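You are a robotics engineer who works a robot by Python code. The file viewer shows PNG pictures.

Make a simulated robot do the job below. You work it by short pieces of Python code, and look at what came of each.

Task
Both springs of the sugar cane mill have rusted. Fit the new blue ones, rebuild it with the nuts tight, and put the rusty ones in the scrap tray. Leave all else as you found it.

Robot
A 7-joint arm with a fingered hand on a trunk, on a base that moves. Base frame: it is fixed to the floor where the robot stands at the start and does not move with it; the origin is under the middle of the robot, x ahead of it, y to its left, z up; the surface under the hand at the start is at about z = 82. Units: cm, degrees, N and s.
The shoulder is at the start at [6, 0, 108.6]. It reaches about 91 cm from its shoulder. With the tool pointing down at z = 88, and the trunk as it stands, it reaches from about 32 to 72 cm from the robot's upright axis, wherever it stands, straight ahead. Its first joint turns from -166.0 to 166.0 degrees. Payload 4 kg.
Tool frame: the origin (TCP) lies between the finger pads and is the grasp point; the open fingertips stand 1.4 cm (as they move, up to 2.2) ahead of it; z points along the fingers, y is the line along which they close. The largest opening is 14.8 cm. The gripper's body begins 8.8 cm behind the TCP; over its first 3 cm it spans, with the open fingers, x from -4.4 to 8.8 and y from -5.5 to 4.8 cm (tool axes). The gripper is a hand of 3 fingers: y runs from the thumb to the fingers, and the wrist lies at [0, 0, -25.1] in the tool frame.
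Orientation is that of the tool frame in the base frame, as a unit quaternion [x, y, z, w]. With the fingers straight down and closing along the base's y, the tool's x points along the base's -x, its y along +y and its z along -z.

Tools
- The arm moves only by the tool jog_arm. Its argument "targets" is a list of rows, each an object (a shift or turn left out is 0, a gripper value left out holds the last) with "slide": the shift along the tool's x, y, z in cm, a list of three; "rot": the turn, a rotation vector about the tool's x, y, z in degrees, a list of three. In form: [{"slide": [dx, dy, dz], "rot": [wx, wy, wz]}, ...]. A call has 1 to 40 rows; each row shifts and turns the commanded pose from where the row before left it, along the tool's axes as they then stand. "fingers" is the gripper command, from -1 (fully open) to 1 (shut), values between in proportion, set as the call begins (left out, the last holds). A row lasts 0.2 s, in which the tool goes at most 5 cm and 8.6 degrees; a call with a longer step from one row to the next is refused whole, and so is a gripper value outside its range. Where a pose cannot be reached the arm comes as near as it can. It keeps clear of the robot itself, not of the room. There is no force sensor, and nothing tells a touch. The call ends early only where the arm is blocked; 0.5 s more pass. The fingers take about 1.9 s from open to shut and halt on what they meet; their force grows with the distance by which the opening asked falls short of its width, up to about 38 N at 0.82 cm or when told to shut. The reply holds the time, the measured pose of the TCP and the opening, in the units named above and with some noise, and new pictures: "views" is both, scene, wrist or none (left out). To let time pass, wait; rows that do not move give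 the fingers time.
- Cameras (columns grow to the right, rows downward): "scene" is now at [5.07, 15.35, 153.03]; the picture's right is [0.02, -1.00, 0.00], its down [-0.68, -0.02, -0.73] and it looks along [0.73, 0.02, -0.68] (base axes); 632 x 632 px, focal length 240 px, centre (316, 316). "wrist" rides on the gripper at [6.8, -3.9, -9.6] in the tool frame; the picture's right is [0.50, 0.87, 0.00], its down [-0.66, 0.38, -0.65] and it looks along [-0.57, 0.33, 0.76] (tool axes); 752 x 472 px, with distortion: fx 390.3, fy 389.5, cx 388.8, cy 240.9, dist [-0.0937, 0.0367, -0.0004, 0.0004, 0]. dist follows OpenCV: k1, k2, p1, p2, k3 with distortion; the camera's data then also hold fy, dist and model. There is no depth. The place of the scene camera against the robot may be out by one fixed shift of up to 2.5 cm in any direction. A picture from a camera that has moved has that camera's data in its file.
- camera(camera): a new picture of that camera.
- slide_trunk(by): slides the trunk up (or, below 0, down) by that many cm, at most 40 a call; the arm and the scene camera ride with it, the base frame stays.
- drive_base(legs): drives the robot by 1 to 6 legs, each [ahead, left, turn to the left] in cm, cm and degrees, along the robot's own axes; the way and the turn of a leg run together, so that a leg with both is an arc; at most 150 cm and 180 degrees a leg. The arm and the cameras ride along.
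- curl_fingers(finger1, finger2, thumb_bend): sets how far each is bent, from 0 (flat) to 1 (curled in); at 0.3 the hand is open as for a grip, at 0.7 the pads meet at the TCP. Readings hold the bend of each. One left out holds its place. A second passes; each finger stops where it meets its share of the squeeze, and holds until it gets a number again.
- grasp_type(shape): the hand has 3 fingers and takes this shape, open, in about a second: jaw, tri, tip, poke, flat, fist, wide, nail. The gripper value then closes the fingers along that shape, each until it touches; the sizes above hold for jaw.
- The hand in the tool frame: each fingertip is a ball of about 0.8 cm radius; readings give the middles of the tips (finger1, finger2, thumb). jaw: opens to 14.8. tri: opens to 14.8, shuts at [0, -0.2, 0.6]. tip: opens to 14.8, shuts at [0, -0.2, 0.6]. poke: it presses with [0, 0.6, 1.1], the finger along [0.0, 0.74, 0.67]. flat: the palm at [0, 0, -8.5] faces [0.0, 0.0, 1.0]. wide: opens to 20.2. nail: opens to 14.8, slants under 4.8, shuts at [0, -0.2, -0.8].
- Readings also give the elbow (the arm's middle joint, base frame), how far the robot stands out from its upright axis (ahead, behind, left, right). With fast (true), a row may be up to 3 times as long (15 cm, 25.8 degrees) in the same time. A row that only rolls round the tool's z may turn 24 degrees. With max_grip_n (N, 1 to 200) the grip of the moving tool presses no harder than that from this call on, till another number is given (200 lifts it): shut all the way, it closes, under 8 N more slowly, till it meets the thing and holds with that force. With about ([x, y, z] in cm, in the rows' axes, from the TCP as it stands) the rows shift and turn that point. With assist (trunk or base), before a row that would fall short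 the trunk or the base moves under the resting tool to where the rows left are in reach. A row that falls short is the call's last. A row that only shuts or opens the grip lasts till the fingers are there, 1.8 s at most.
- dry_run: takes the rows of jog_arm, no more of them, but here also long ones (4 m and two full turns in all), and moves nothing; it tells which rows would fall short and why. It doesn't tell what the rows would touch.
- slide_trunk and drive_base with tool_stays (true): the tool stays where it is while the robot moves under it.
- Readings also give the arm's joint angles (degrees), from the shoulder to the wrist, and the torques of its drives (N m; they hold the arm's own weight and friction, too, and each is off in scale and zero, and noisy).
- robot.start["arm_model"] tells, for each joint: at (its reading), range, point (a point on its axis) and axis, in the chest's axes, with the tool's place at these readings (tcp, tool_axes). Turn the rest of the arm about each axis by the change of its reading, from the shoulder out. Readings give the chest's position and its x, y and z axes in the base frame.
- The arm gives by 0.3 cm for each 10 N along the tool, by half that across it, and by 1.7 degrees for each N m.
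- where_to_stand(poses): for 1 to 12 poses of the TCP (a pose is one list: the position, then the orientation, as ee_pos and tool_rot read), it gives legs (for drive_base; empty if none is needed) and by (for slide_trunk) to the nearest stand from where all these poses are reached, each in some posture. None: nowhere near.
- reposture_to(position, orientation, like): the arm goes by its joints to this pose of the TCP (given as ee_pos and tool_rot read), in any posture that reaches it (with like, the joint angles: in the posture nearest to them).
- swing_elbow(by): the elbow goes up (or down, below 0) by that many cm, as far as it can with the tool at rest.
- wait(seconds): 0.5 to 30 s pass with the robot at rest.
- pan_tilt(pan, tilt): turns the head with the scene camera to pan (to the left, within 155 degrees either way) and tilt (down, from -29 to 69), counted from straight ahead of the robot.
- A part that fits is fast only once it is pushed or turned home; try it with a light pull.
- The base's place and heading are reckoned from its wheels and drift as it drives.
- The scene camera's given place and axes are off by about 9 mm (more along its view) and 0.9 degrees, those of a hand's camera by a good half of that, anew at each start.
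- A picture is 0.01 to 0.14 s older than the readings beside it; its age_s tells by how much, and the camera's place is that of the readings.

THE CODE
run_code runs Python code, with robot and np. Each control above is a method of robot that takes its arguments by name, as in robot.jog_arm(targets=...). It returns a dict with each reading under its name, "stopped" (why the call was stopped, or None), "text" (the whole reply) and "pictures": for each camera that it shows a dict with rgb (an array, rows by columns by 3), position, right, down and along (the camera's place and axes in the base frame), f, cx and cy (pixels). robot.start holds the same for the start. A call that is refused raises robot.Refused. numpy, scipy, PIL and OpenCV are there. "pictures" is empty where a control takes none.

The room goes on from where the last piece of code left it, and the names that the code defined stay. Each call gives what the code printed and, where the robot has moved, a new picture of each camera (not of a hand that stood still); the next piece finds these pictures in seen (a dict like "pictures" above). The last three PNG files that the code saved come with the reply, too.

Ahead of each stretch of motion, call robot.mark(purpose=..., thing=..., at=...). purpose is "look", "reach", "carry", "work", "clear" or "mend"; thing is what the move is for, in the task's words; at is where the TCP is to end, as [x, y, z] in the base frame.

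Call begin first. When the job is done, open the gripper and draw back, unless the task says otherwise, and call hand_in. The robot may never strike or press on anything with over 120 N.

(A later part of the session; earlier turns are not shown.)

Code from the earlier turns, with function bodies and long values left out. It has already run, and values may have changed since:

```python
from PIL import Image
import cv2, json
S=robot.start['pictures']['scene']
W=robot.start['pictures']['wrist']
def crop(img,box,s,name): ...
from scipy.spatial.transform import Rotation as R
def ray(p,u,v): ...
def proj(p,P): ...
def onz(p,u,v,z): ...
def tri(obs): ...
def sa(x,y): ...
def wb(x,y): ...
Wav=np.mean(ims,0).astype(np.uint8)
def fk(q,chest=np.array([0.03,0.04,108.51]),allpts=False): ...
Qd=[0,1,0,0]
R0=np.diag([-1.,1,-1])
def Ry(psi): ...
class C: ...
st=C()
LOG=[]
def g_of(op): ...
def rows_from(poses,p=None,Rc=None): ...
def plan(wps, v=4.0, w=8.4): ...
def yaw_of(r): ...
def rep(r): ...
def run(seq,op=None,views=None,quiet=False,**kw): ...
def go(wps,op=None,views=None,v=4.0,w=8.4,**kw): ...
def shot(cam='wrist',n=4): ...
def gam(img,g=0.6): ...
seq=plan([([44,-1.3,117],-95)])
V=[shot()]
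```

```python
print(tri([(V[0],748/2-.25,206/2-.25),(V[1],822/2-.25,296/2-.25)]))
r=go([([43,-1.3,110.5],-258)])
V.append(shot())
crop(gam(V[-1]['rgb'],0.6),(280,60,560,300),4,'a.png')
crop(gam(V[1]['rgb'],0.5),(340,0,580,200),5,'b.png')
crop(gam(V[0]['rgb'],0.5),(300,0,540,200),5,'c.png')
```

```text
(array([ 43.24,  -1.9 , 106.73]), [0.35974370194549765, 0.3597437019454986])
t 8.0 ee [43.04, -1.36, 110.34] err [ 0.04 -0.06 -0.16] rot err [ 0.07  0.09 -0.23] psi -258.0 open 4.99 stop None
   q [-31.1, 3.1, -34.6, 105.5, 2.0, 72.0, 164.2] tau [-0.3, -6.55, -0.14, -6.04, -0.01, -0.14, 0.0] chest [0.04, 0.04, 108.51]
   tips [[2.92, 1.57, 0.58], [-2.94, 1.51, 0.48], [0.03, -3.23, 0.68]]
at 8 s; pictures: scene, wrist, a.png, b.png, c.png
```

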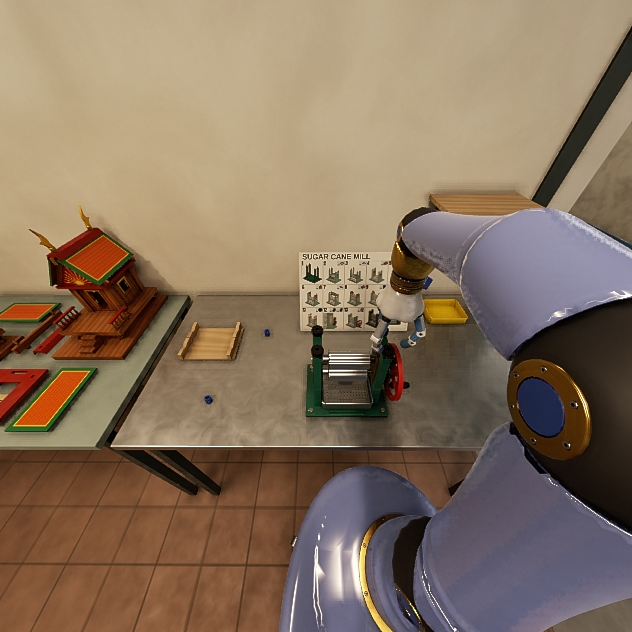

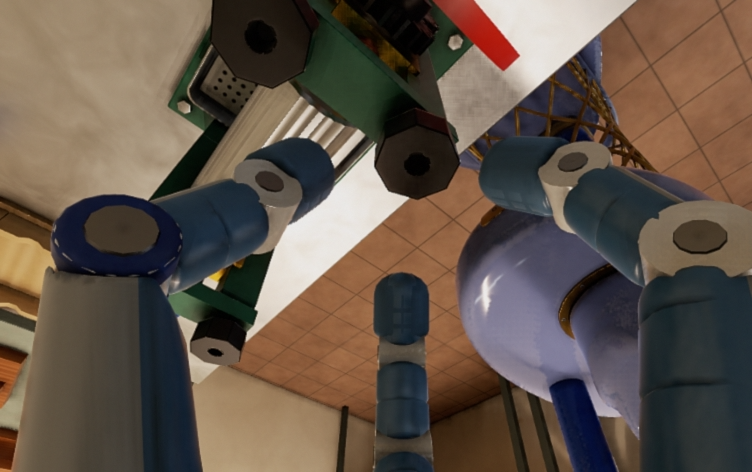

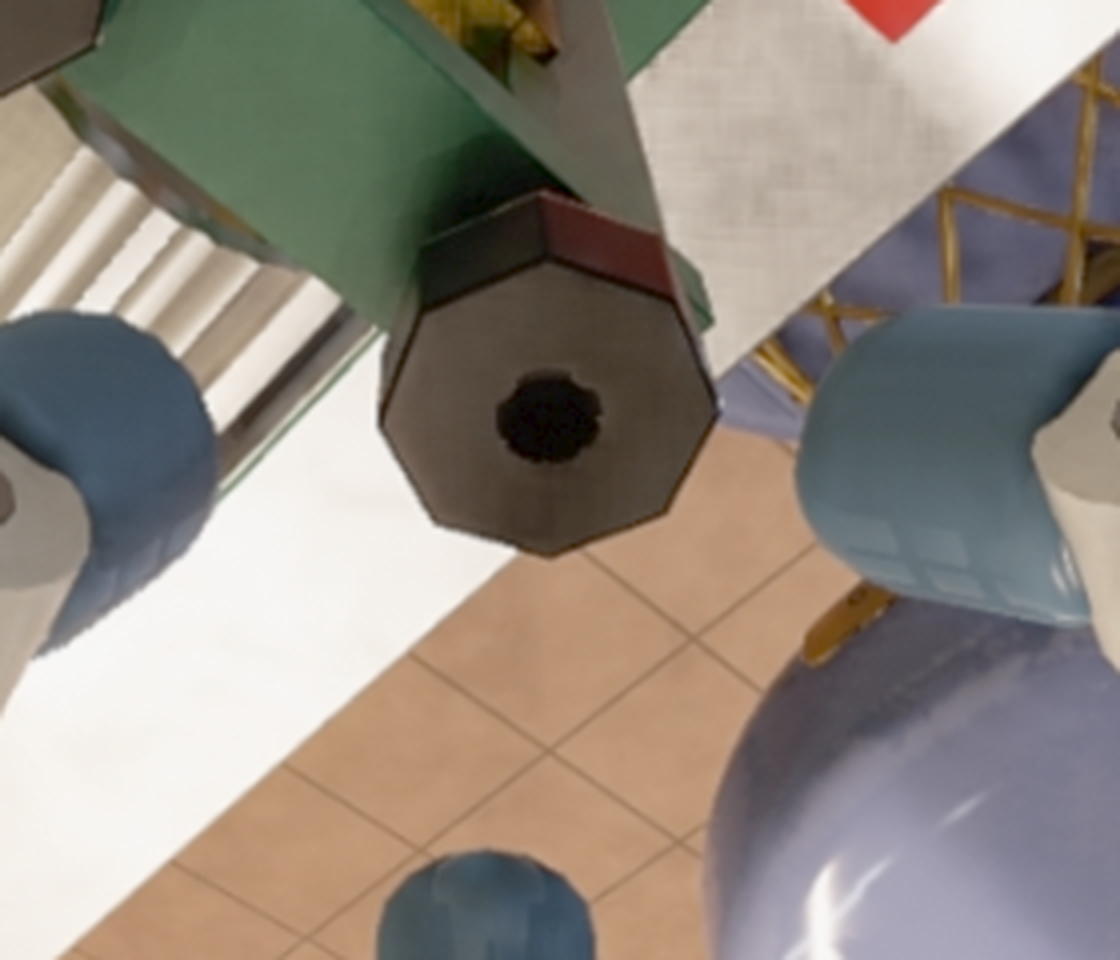

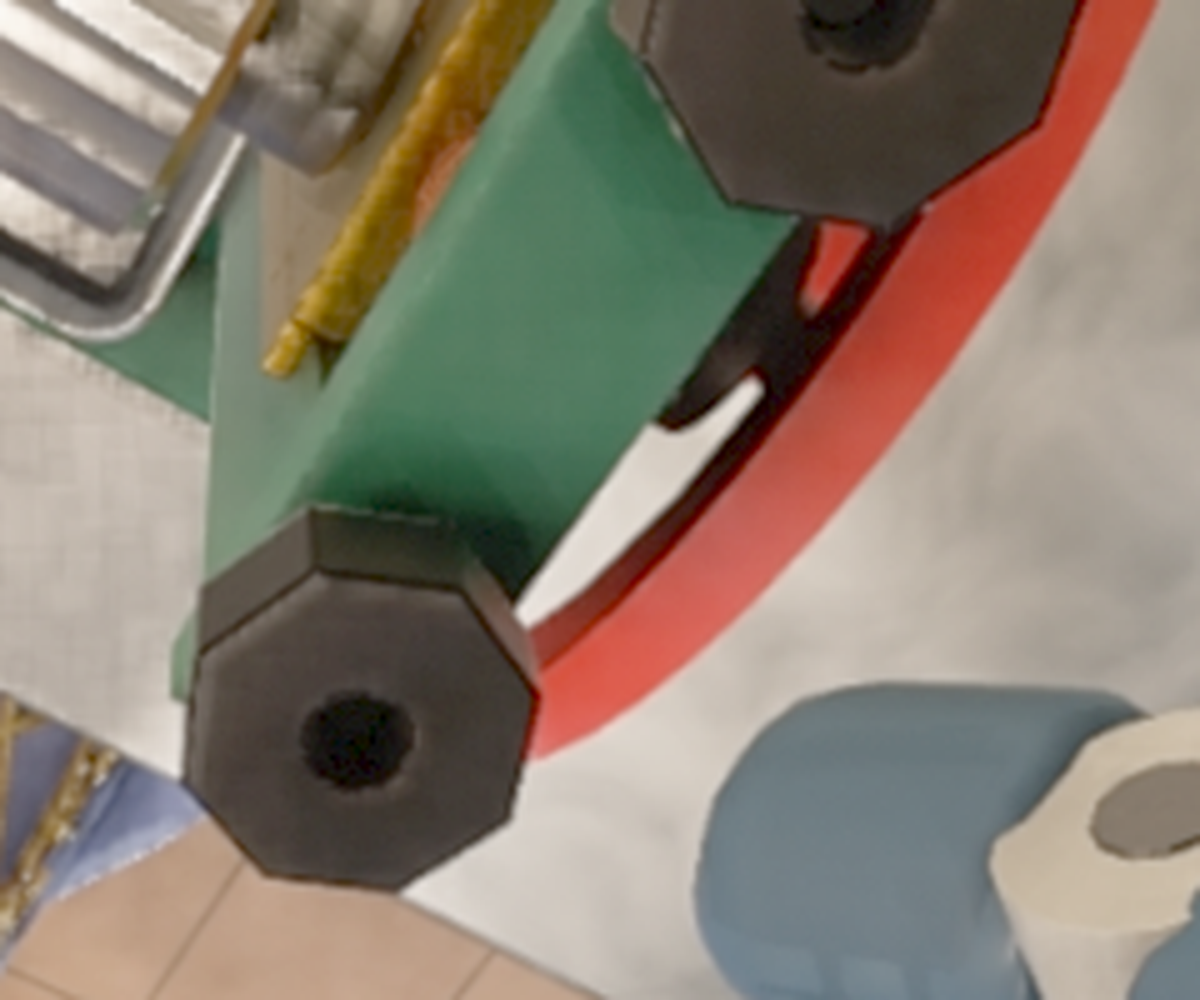

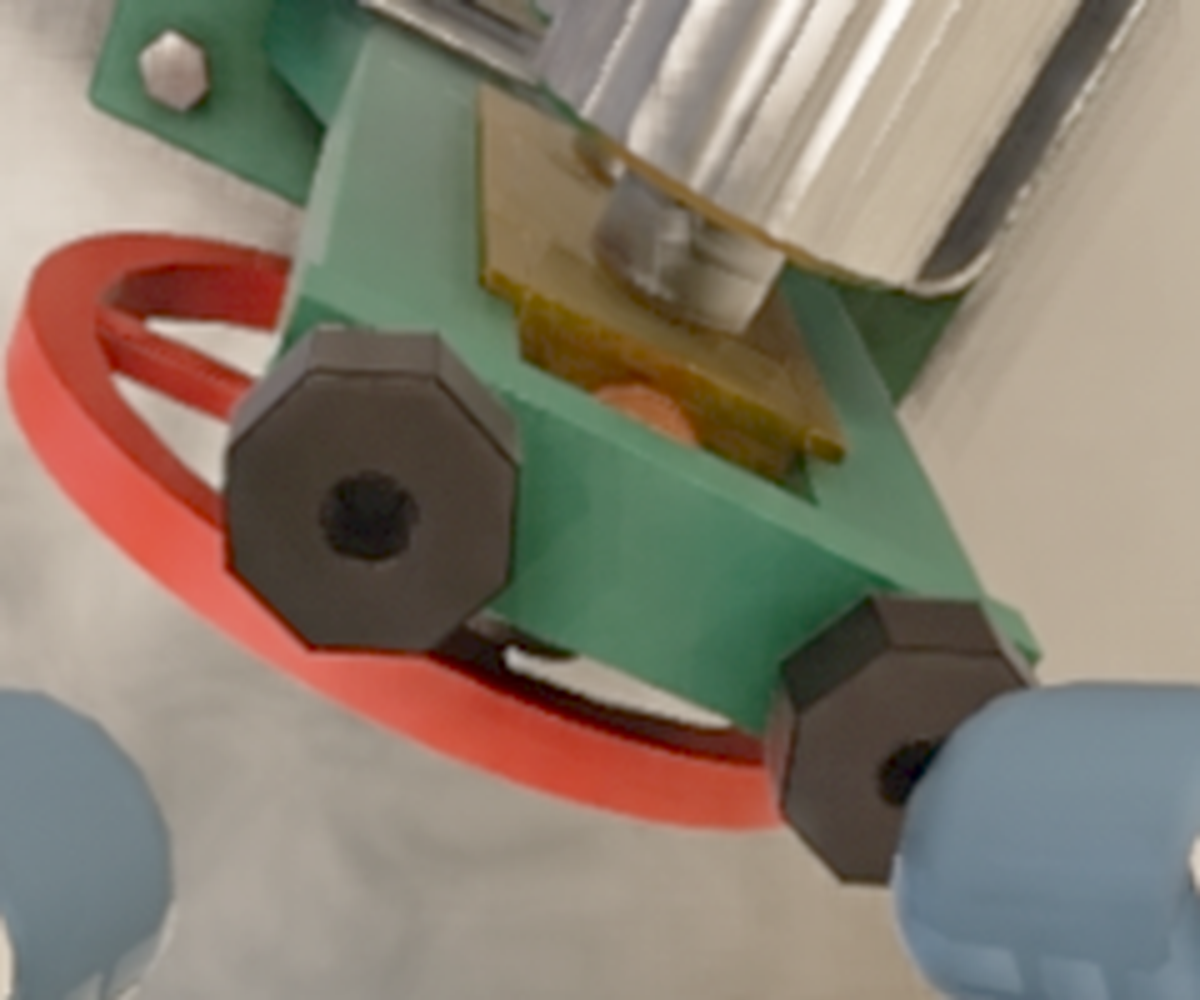

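```python
from scipy.optimize import least_squares
W0=dict(W); W0['rgb']=Wav
def cr(x0,y0,s): return lambda x,y:(x0+(x+.5)/s-.5,y0+(y+.5)/s-.5)
cW=cr(340,80,3.5); c0=cr(300,0,5); c1=cr(340,0,5); c2=cr(280,60,4)
crop(gam(V[2]['rgb'],0.55),(150,0,350,130),6,'a.png')
crop(gam(V[2]['rgb'],0.55),(160,290,280,390),8,'b.png')
crop(gam(Wav,0.55),(400,220,620,370),6,'c.png')
def camR(p): return np.c_[p['right'],p['down'],p['along']]
for p in V:
    Rt=R.from_quat(p['read']['tool_rot']).as_matrix()
    print(Rt.T@(p['position']-p['read']['ee_pos']), (Rt.T@camR(p)).T.ravel())
r1=robot.camera(camera='wrist'); r2=robot.camera(camera='wrist'); print(r1.keys(), r1['pictures']['wrist']['position'], r2['pictures']['wrist']['position'])
```

```text
[ 6.74 -3.75 -9.8 ] [ 0.5   0.87  0.   -0.65  0.38 -0.65 -0.57  0.32  0.76]
[ 6.73 -3.86 -9.48] [ 0.5   0.87  0.   -0.66  0.38 -0.65 -0.57  0.33  0.76]
[ 6.85 -3.9  -9.61] [ 0.5   0.87  0.   -0.65  0.38 -0.65 -0.57  0.33  0.76]
dict_keys(['stopped', 'text', 'taken', 'pictures']) [ 48.27  -7.28 119.93] [ 48.27  -7.28 119.93]
at 8 s; pictures: a.png, b.png, c.png
```

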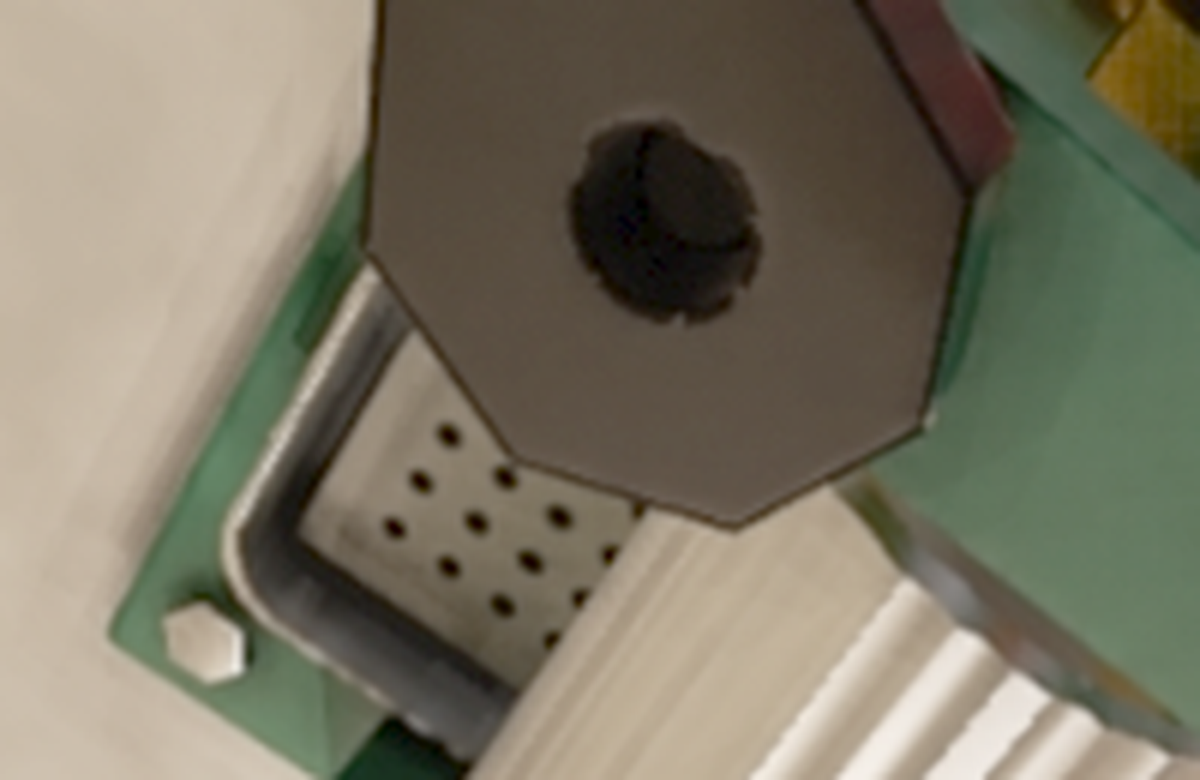

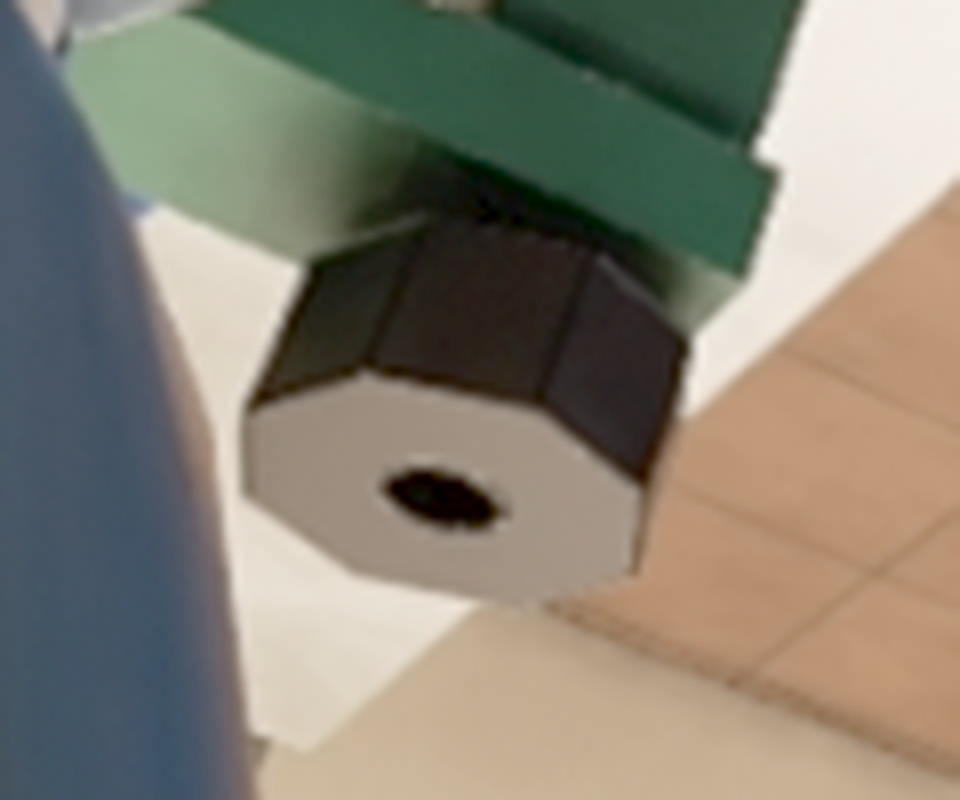

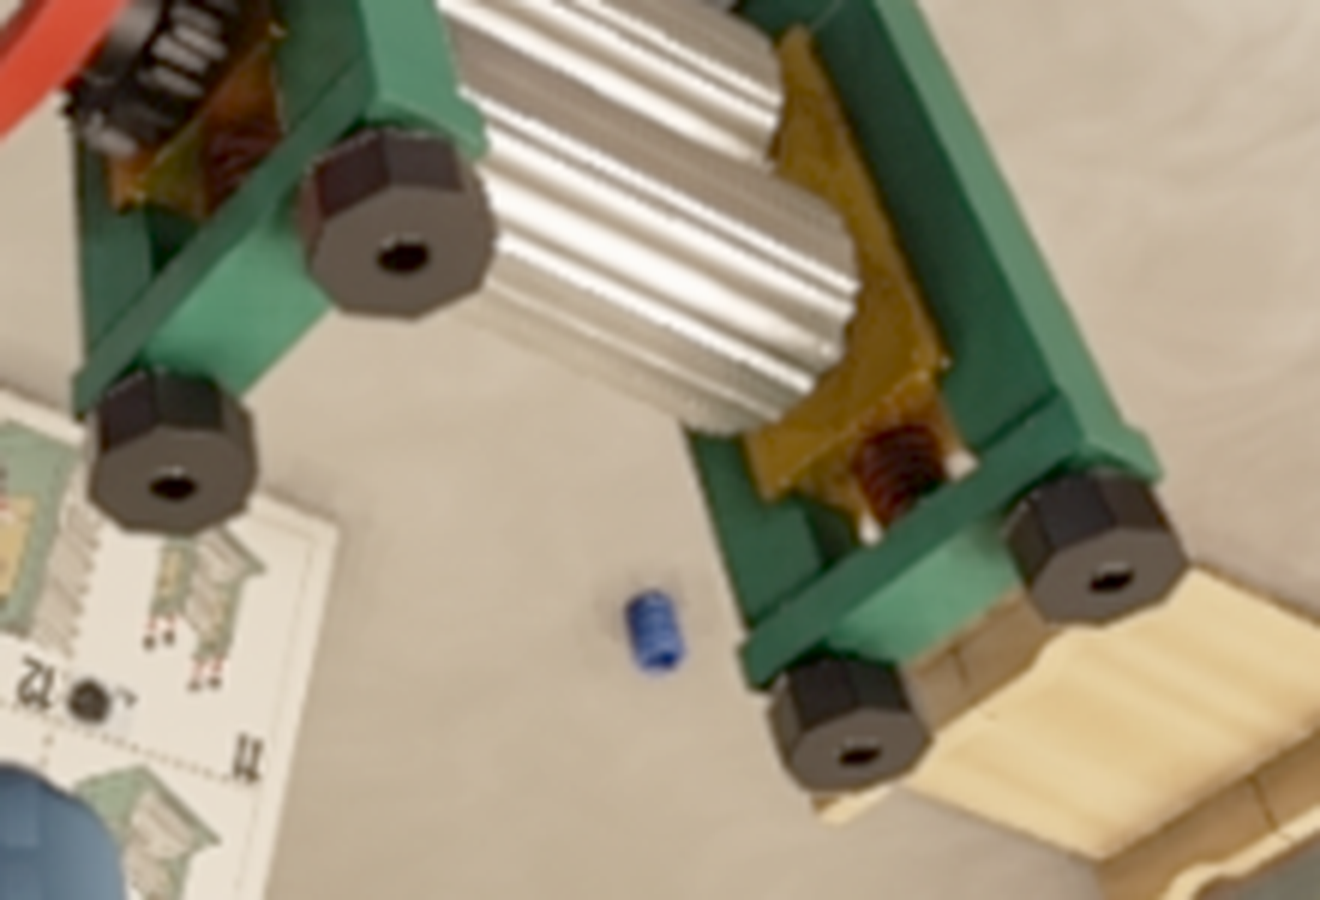

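```python
a=np.radians(40.83)
er=np.array([0.5,np.sqrt(3)/2,0]); eo=np.array([-np.sqrt(3)/2,0.5,0])
MR=np.c_[er, eo*np.cos(a)+np.array([0,0,-np.sin(a)]), eo*np.sin(a)+np.array([0,0,np.cos(a)])]
MT=np.array([6.79,-3.92,-9.6])
def toolpose(p):
    Rc=R.from_matrix(camR(p)).as_matrix(); Rt=Rc@MR.T
    return p['position']-Rt@MT, Rt
W0['cmd']=(np.array([30.08,-17.4,124.88]),R0)
for p in [W0]+V:
    t,Rt=toolpose(p); print(t-p['cmd'][0], R.from_matrix(Rt@p['cmd'][1].T).as_rotvec(degrees=True))
cA=cr(150,0,6); cB=cr(160,290,8); cC=cr(400,220,6)
OBS=[(W0,'NR',cC(403,256)),(W0,'FR',cC(173,486)),(W0,'NL',cC(1110,579)),(W0,'FL',cC(858,754)),(W0,'bR',cW(381,133)),(W0,'cR',cW(370,76)),
 (V[0],'NR',c0(370,516)),(V[0],'bR',c0(173,72)),(V[0],'cR',c0(92,98)),(V[0],'FR',c0(921,774)),
 (V[1],'NR',c1(357,739)),
 (V[2],'NR',c2(549,417)),(V[2],'FR',cA(665,222)),(V[2],'NL',cB(443,499)),(V[2],'bR',(455.2,42.2)),
 (W0,'sheet',(258,227)),(V[0],'sheet',(508.5,232.5)),(W0,'tray',(186.3,232.5))]
OBS=OBS[:-1]
OCT=[(V[0],[c0(*x) for x in [(314,371),(440,376),(519,465),(512,580),(432,655),(309,648),(226,565),(228,452)]]),
 (V[1],[c1(*x) for x in [(316,571),(455,588),(538,694),(512,815),(397,889),(264,875),(183,781),(199,657)]]),
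 (V[2],[c2(*x) for x in [(546,259),(672,297),(717,411),(667,511),(551,556),(436,522),(381,422),(421,308)]])]
def corr(p,x):
    q=dict(p); Rc=R.from_matrix(camR(p)).as_matrix(); Rn=Rc@R.from_rotvec(x[3:6],degrees=True).as_matrix()
    q['position']=p['position']+Rc@x[:3]; q['right'],q['down'],q['along']=Rn.T
    return q
names=sorted(set(o[1] for o in OBS))
init={n:(tri([(p,*uv) for p,m,uv in OBS if m==n])[0] if sum(o[1]==n for o in OBS)>1 else np.array([49.5,16,106.7])) for n in names}
def octres(p,pts,c,rad,ang):
    vs=np.array([c+rad*np.array([np.cos(ang+k*np.pi/4),np.sin(ang+k*np.pi/4),0]) for k in range(8)])
    uv=proj(p,vs); out=[]
    for q in pts:
        d=uv-q; out+=list(d[np.argmin((d**2).sum(1))])
    return out
def res(x):
    P={n:x[8+3*i:11+3*i] for i,n in enumerate(names)}; out=[]
    for p,n,uv in OBS: out+=list((proj(corr(p,x),P[n])[0]-uv)/0.6)
    for p,pts in OCT: out+=list(np.array(octres(corr(p,x),pts,P['NR'],x[6],x[7]))/1.0)
    out+=list(x[:3]/0.35)+list(x[3:6]/0.4)
    out+=[(P[n][2]-P['NR'][2])/0.03 for n in ['FR','NL','FL']]
    return np.array(out)
best=None
for ang in np.radians([0,15,30]):
    x0=np.r_[np.zeros(6),1.7,ang,np.concatenate([init[n] for n in names])]
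    s=least_squares(res,x0)
    if best is None or s.cost<best.cost: best=s
s=best; X=s.x; print(s.cost,X[:7],np.degrees(X[7]))
sd=np.sqrt(np.diag(np.linalg.inv(s.jac.T@s.jac))); print(sd[:8])
for i,n in enumerate(names): print(n,X[8+3*i:11+3*i],sd[8+3*i:11+3*i])
print(s.fun)
```

```text
[-0.01 -0.02 -0.1 ] [-0.01  0.03  0.07]
[ 0.08 -0.02 -0.01] [-0.14  0.23  0.14]
[-0.08  0.   -0.18] [-0.04  0.19 -0.41]
[ 0.05 -0.09 -0.14] [ 0.24  0.02 -0.25]
18.481753324847695 [-0.49  0.09  0.2  -0.09 -0.14 -0.09  1.6 ] 0.015974190917943994
[0.02 0.23 0.27 0.08 0.06 0.11 0.01 0.01]
FL [ 49.57  15.23 106.86] [0.14 0.16 0.35]
FR [ 49.58  -1.93 106.87] [0.03 0.02 0.35]
NL [ 42.94  15.44 106.88] [0.06 0.1  0.35]
NR [ 42.82  -1.88 106.86] [0.01 0.01 0.35]
bR [38.49 -3.93 83.38] [0.04 0.04 0.41]
cR [37.07 -5.24 82.51] [0.06 0.06 0.41]
sheet [ 71.75 -20.42  82.07] [0.19 0.12 0.45]
[ 0.26 -0.66 -0.74  0.46  1.17  0.86 -0.    0.   -0.49 -1.03  0.38 -0.18 -0.03 -0.33  0.54  0.87  0.19  0.23 -0.16 -0.65  1.52 -0.   -0.75  0.01  0.05 -0.1
  0.23 -1.13 -0.46  1.06 -0.71  0.96 -0.56 -0.86 -0.6  -0.76 -0.9  -0.63 -0.31 -0.34 -0.49 -0.4  -1.63 -0.85  0.18 -0.44  0.3   0.13 -0.63 -0.35  0.14 -0.12
  1.56  0.09  0.9   0.29  0.21  0.81  0.9   0.22  1.17  0.13  0.55  0.19  0.35 -0.45 -0.3  -0.17 -0.1   1.09 -0.01 -0.33 -0.98  0.31 -0.46 -0.02 -0.37  0.04
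 -0.69  0.74 -0.26  1.3  -1.41  0.26  0.57 -0.23 -0.35 -0.23  0.23  0.37  0.  ]
at 8 s; pictures: none, as the robot has not moved
```

```python
def toolcam(x):
    q={k:W[k] for k in ['f','fy','cx','cy','dist']}
    Rn=MR@R.from_rotvec(x[3:6],degrees=True).as_matrix()
    q['position']=MT+MR@x[:3]; q['right'],q['down'],q['along']=Rn.T
    return q
TC=toolcam(X); print(TC['position'])
def draw_sph(img,cam,c,rad,col,s=1,off=(0,0)):
    d=np.array(c)-cam['position']; L=np.linalg.norm(d); d/=L
    a=np.cross(d,[0.1,0.2,1]); a/=np.linalg.norm(a); b=np.cross(d,a)
    pts=[np.array(c)-d*rad*rad/L+rad*np.sqrt(1-rad*rad/L/L)*(a*np.cos(t)+b*np.sin(t)) for t in np.linspace(0,2*np.pi,40)]
    uv=(proj(cam,pts)-off+.5)*s-.5
    cv2.polylines(img,[np.round(uv*16).astype(np.int32)],True,col,1,cv2.LINE_AA,4)
for nm,im,tips in [('a.png',V[1]['rgb'],V[1]['read']['fingertips']),('b.png',Wav,robot.start['fingertips'])]:
    big=np.array(Image.fromarray(gam(im,0.7)).resize((1504,944),Image.LANCZOS))
    for t in tips: draw_sph(big,TC,t,0.8,(255,0,0),2)
    Image.fromarray(big).save(nm)
def zat(p,uv,xy):
    o,d=ray(p,*uv); t=((np.array(xy)-o[:2])@d[:2])/(d[:2]@d[:2]); return o+t*d
V2=corr(V[2],X)
for top,bot in [((367,372),(422,218)),((541,402),(594,256)),((645,482),(692,345))]:
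    P=onz(V2,*cB(*top),106.86); print(P,zat(V2,cB(*bot),P[:2]))
P=onz(V2,*cB(745,277),105.26); print('bar corner',P,zat(V2,cB(778,175),P[:2]))
```

```text
[ 6.37 -4.25 -9.51]
[ 44.04  14.35 106.86] [ 44.1   14.36 105.47]
[ 42.92  13.79 106.86] [ 42.92  13.79 105.53]
[ 41.86  14.21 106.86] [ 41.84  14.21 105.6 ]
bar corner [ 41.8   13.59 105.26] [ 41.8   13.59 104.25]
at 8 s; pictures: a.png, b.png
```

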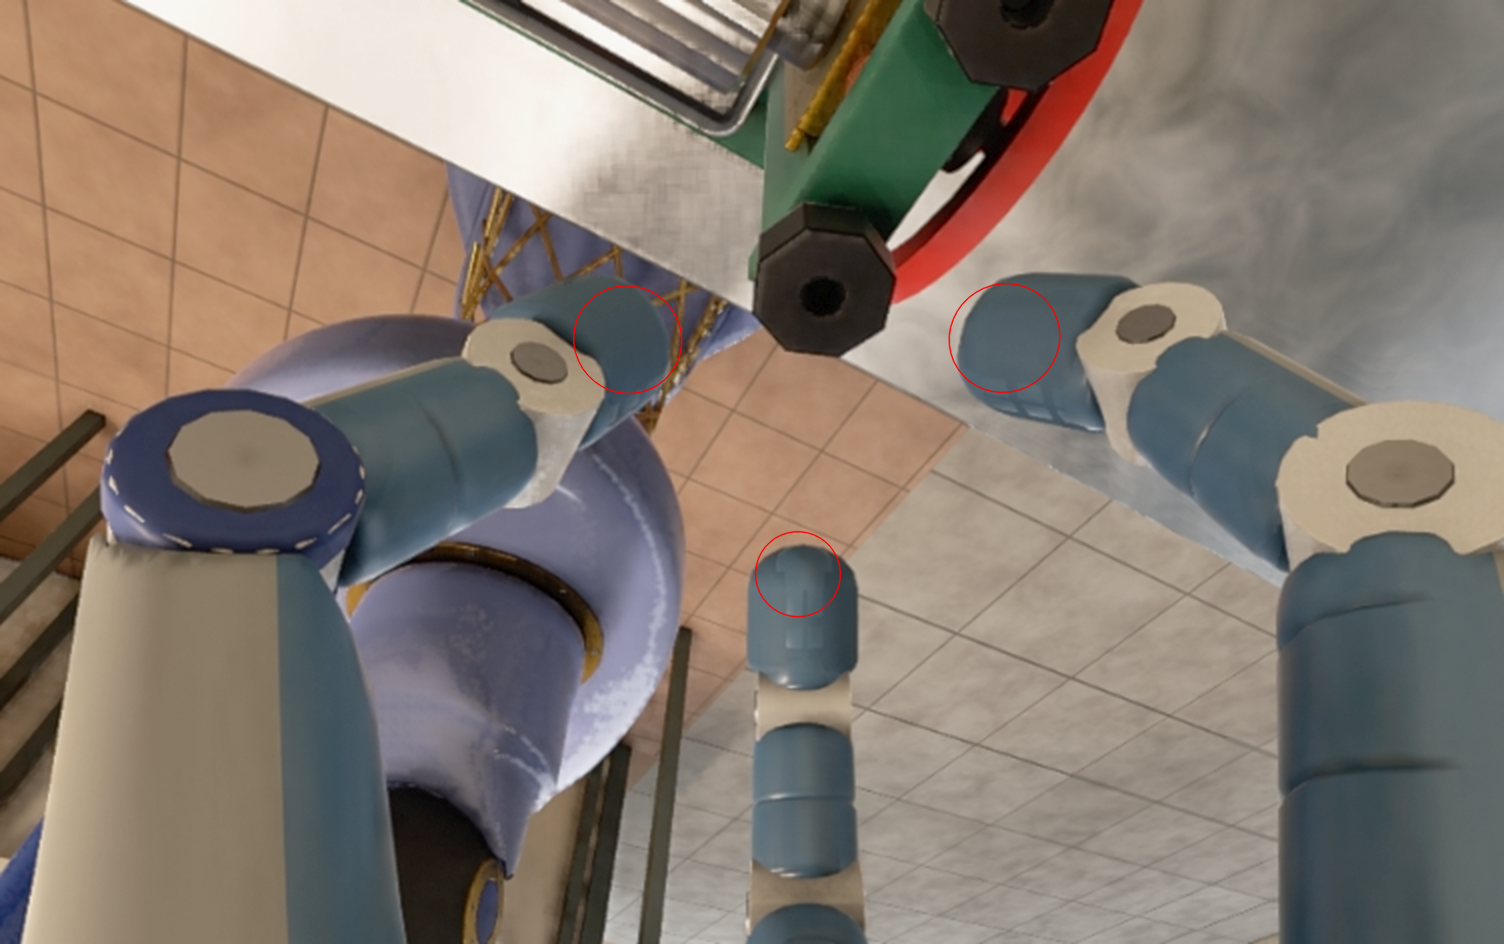

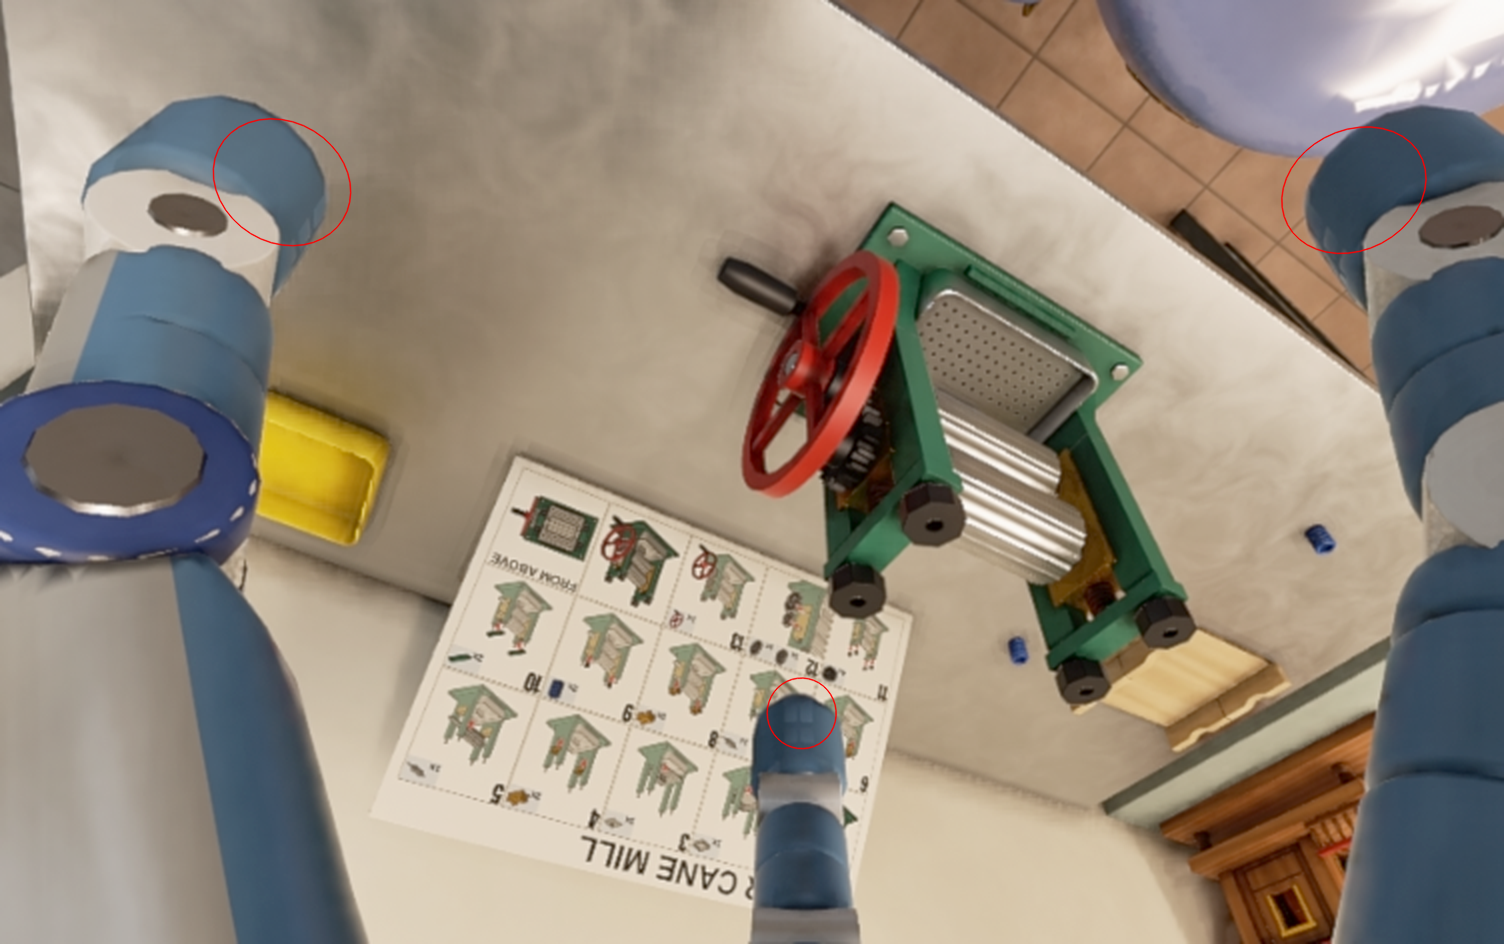

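```python
st.p=st.p+np.array([0,0,-0.12])
NUT={n:X[8+3*names.index(n):10+3*names.index(n)].copy() for n in ['NR','FR','NL','FL']}
def at(xy,z): return np.array([xy[0],xy[1],z],float)
r=go([(at(NUT['NR'],108.8),-261.6),(at(NUT['NR'],106.85),None,1.0)],op=4.2)
p=shot(); V.append(p)
def hold(n=1): return [(st.p.copy(),st.psi)]*n
def grip(op=0,n=1,**kw): return run(hold(n),op=op,**kw)
def tipc(r):
    T=np.array(r['fingertips']); 
    A=2*(T[1:,:2]-T[0,:2]); b=(T[1:,:2]**2).sum(1)-(T[0,:2]**2).sum(); c=np.linalg.solve(A,b)
    return c,np.linalg.norm(T[0,:2]-c)
r=grip(0)
print(tipc(r),r['bend'])
p=shot(); V.append(p)
crop(gam(V[-2]['rgb']),(250,110,550,350),3,'a.png'); crop(gam(V[-1]['rgb']),(250,110,550,350),3,'b.png')
```

```text
t 9.1 ee [42.85, -1.83, 106.9] err [0.03 0.05 0.05] rot err [ 0.07  0.09 -0.12] psi -261.6 open 4.25 stop None
   q [-30.2, 4.7, -35.0, 110.3, 3.1, 66.0, 165.8] tau [-0.36, -7.44, -0.56, -5.91, -0.08, -0.05, 0.07] chest [0.03, 0.05, 108.51]
   tips [[2.49, 1.4, 0.55], [-2.61, 1.46, 0.54], [-0.08, -2.93, 0.59]]
t 10.6 ee [42.78, -1.8, 106.87] err [-0.04  0.08  0.02] rot err [ 0.07  0.09 -0.05] psi -261.6 open 2.81 stop None
   q [-30.2, 4.8, -34.9, 110.5, 3.1, 65.8, 165.8] tau [0.74, -8.03, -1.21, -7.3, -0.31, 0.06, 0.04] chest [0.06, 0.07, 108.51]
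   tips [[1.69, 0.97, 0.52], [-1.72, 0.92, 0.53], [0.07, -1.9, 0.37]]
(array([-0.  ,  0.03]), np.float64(1.9339671392287752)) [0.64, 0.64, 0.62]
at 11 s; pictures: scene, wrist, a.png, b.png
```

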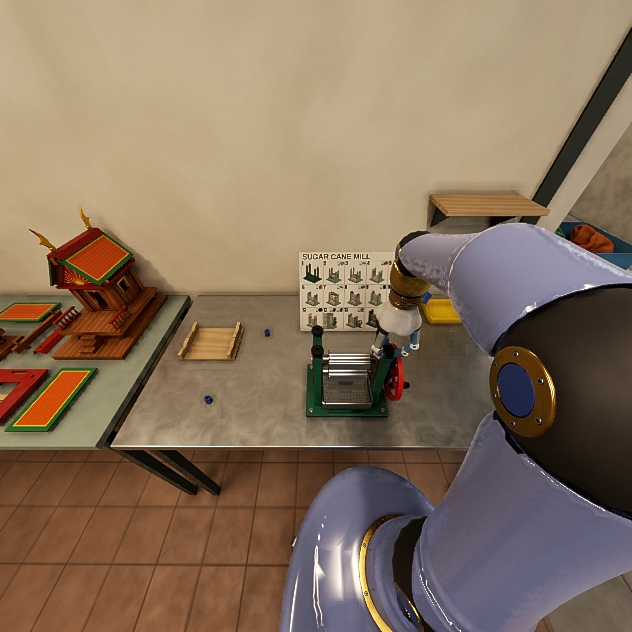

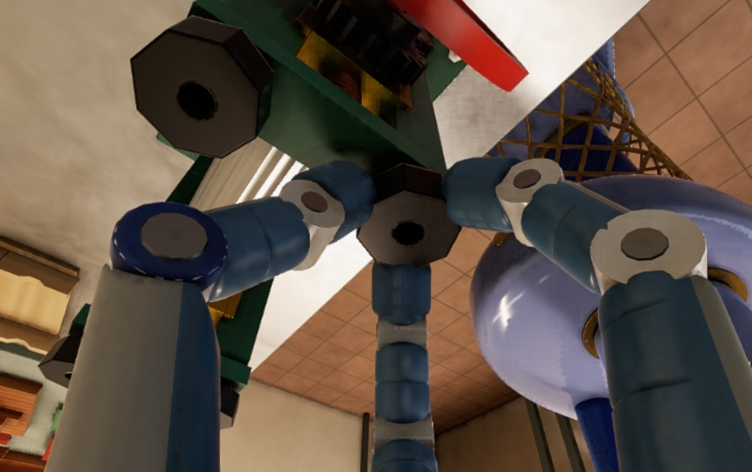

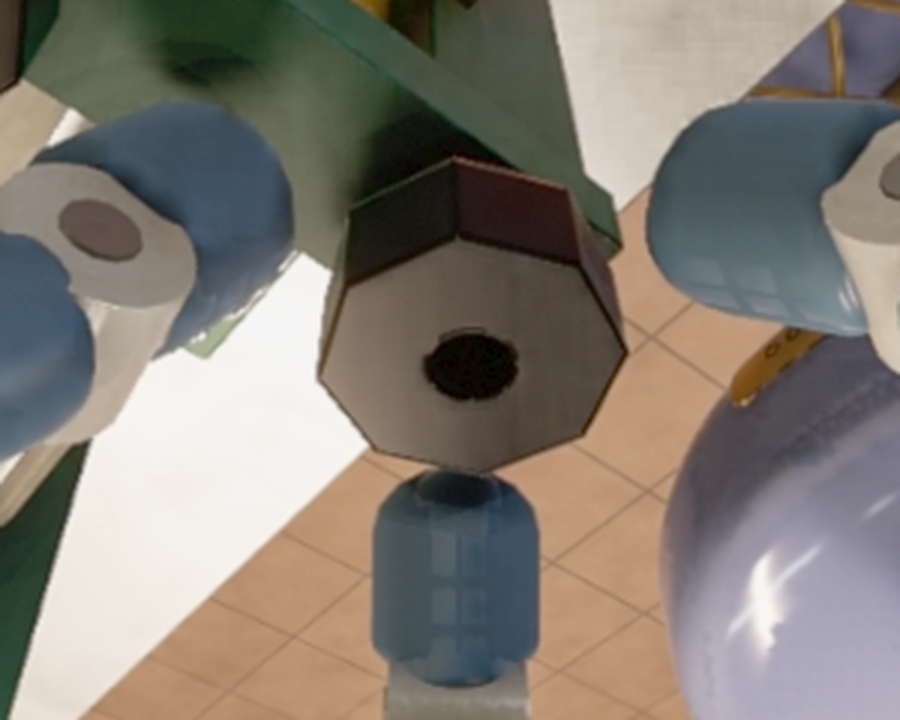

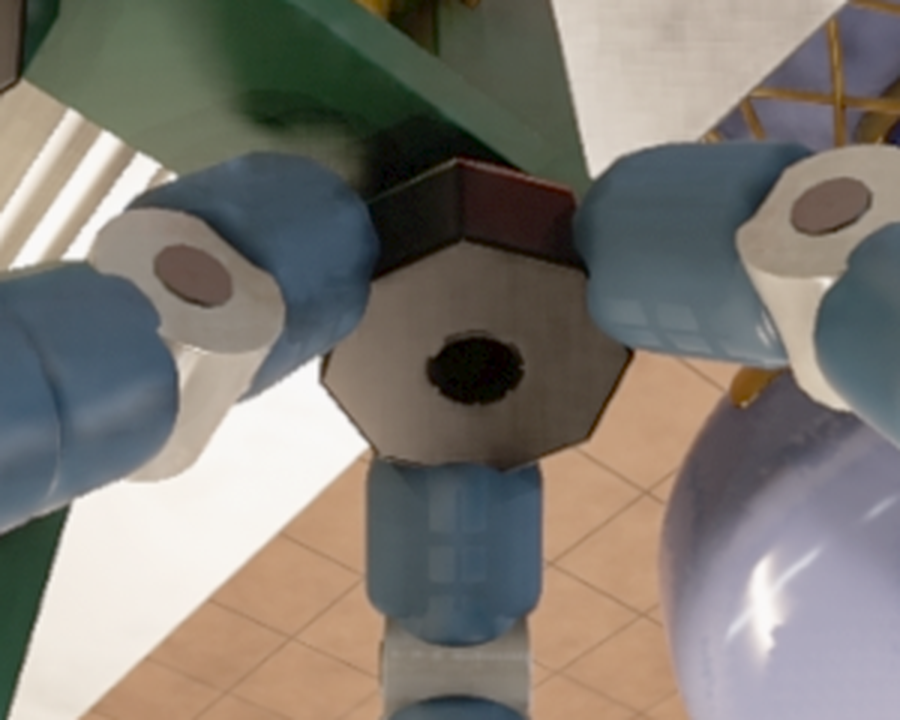

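```python
def roll(psi,dz=0,w=20,**kw):
    n=int(np.ceil(abs(psi-st.psi)/w-1e-9))
    seq=[(st.p+np.array([0,0,dz*i/n]),st.psi+(psi-st.psi)*i/n) for i in range(1,n+1)]
    if dz!=0 and abs(psi-st.psi)/n>8.5: kw['fast']=True
    return run(seq,**kw)
robot.mark(purpose='work',thing='near right nut',at=list(st.p))
r=roll(st.psi+90,w=15)
print(tipc(r))
p=shot(); V.append(p)
crop(gam(V[-1]['rgb']),(250,110,550,350),3,'b.png')
```

```text
t 12.2 ee [42.76, -1.77, 106.75] err [-0.06  0.11 -0.1 ] rot err [ 0.11  0.01 -0.02] psi -171.6 open 2.83 stop None
   q [-24.3, 4.3, -28.6, 110.7, 2.4, 65.6, 76.3] tau [0.85, -8.35, -1.1, -7.65, -0.37, -0.87, -0.04] chest [0.0, 0.07, 108.51]
   tips [[1.67, 1.04, 0.52], [-1.72, 0.92, 0.53], [0.07, -1.9, 0.37]]
(array([0.01, 0.04]), np.float64(1.939927115662917))
at 12 s; pictures: scene, wrist, b.png
```

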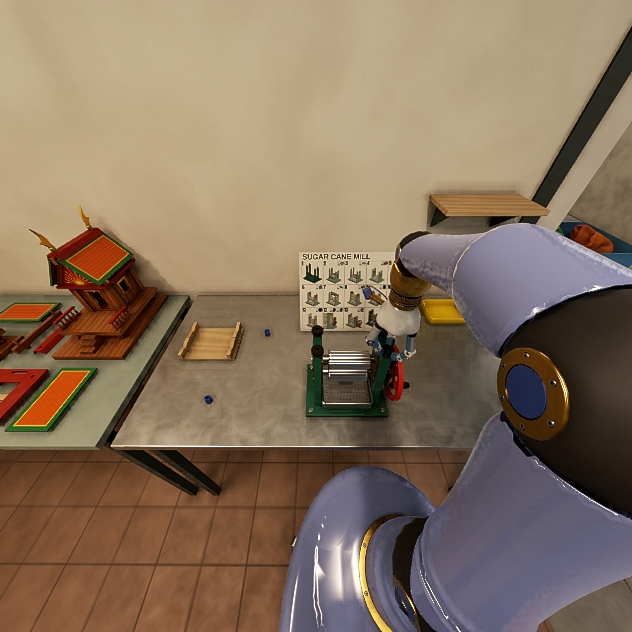

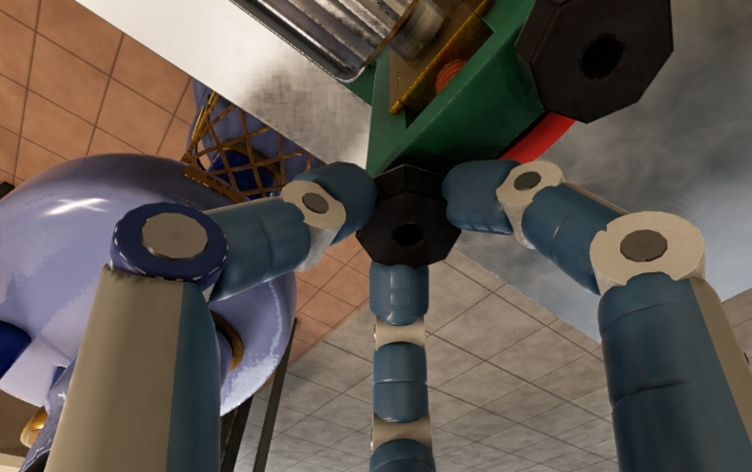

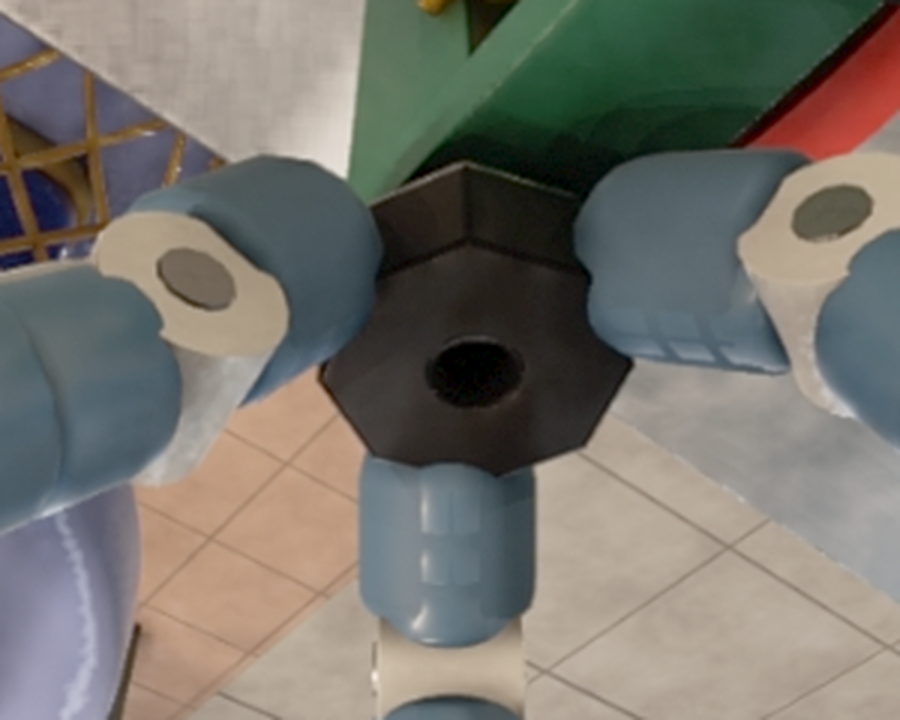

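```python
r=roll(st.psi+240,dz=0.12,w=20)
print(tipc(r))
p=shot(); V.append(p)
crop(gam(V[-1]['rgb']),(250,110,550,350),3,'b.png')
def rd(n=4):
    rs=[robot.wait(seconds=0.5) for i in range(n)]
    st.last=rs[-1]
    e=np.mean([r['ee_pos'] for r in rs],0); t=np.mean([r['joint torques'] for r in rs],0)
    print('ee',e,'err',e-st.p,'tau',t); return e,t
rd(2)
```

```text
t 15.4 ee [42.99, -1.81, 106.81] err [ 0.17  0.07 -0.16] rot err [ 0.09  0.06 -0.  ] psi 68.4 open 2.81 stop None
   q [-10.8, 4.0, -14.3, 110.3, 1.2, 65.9, -162.5] tau [1.3, -9.6, -1.25, -6.98, -0.65, 0.37, -0.07] chest [-0.05, 0.11, 108.49]
   tips [[1.81, 1.06, 0.49], [-1.57, 1.05, 0.54], [0.07, -1.9, 0.37]]
(array([0.12, 0.06]), np.float64(1.9610118742824807))
ee [ 42.99  -1.81 106.82] err [ 0.17  0.07 -0.15] tau [ 1.19 -9.77 -1.37 -6.81 -0.72  0.46 -0.04]
at 16 s; pictures: scene, wrist, b.png
```

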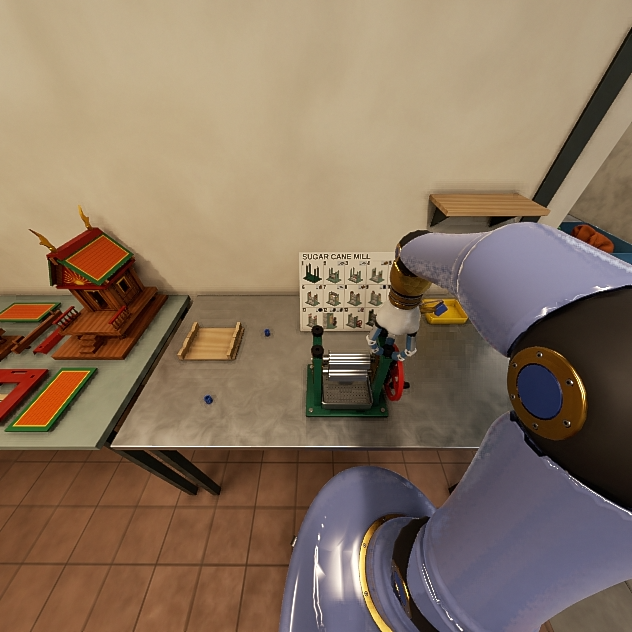

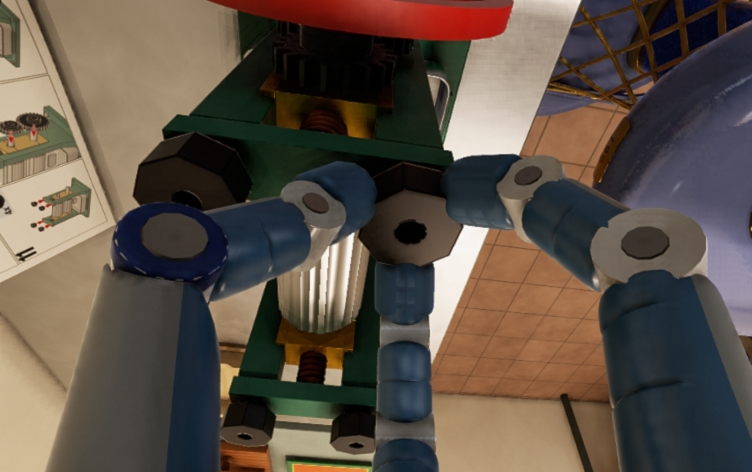

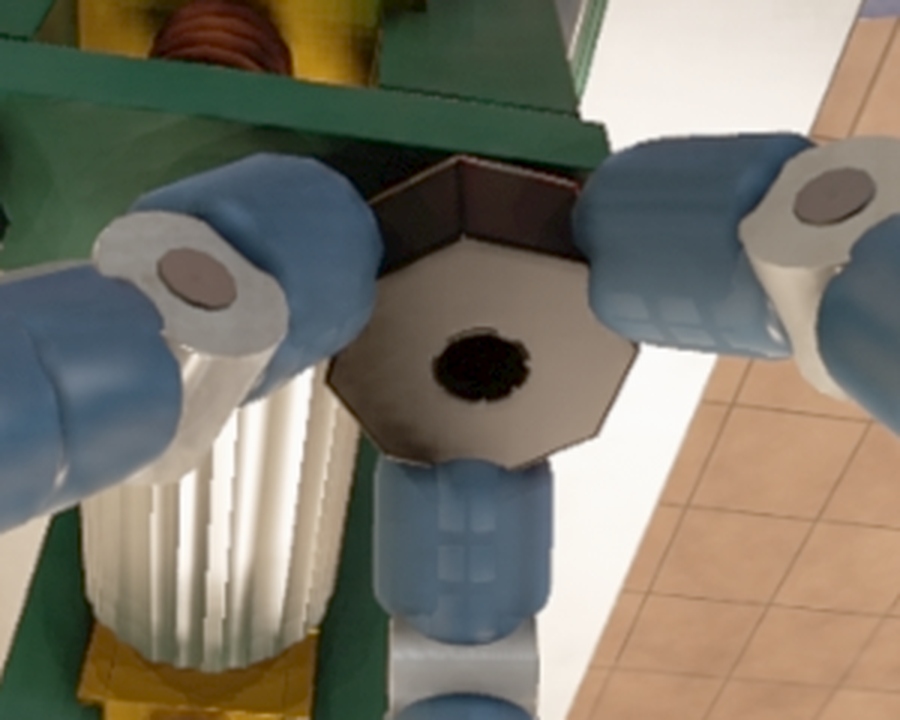

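```python
NZ=106.86
def poly(img,cam,pts,col,s=1,off=(0,0),closed=True):
    uv=(proj(cam,pts)-off+.5)*s-.5
    cv2.polylines(img,[np.round(uv*16).astype(np.int32)],closed,col,1,cv2.LINE_AA,4)
def ring(c,rad,n=24,ang=0): return np.array([np.array(c)+rad*np.array([np.cos(t),np.sin(t),0]) for t in np.radians(ang)+np.arange(n)*2*np.pi/n])
def zoom(p,box,s,g=0.6):
    im=Image.fromarray(gam(p['rgb'],g)).crop(box); return np.array(im.resize((int(im.width*s),int(im.height*s)),Image.LANCZOS))
def overlay(p,box,s,curves,name,g=0.6,cam=None):
    big=zoom(p,box,s,g); cam=cam or corr(p,X)
    for c in curves: poly(big,cam,c,(255,0,0),s,box[:2])
    Image.fromarray(big).save(name)
p=V[-1]
cv=[]
for n in NUT:
    cv+=[ring(at(NUT[n],NZ),1.6,8,0.9+(330 if n=='NR' else 0)),ring(at(NUT[n],NZ),0.48)]
overlay(p,(110,70,490,290),4,cv,'a.png')
overlay(p,(200,300,420,472),6,cv,'b.png')
overlay(V[3],(110,0,490,290),4,[ring(at(NUT[n],NZ),1.6,8,0.9) for n in NUT],'c.png')
for p in V[3:]:
    t,Rt=toolpose(p); print(t-p['cmd'][0], R.from_matrix(Rt@p['cmd'][1].T).as_rotvec(degrees=True))
```

```text
[ 0.12 -0.1   0.06] [ 0.14  0.1  -0.19]
[ 0.07 -0.09 -0.06] [-0.03  0.14 -0.07]
[-0.04  0.   -0.05] [0.18 0.02 0.01]
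[ 0.2   0.05 -0.11] [0.05 0.09 0.14]
at 16 s; pictures: a.png, b.png, c.png
```

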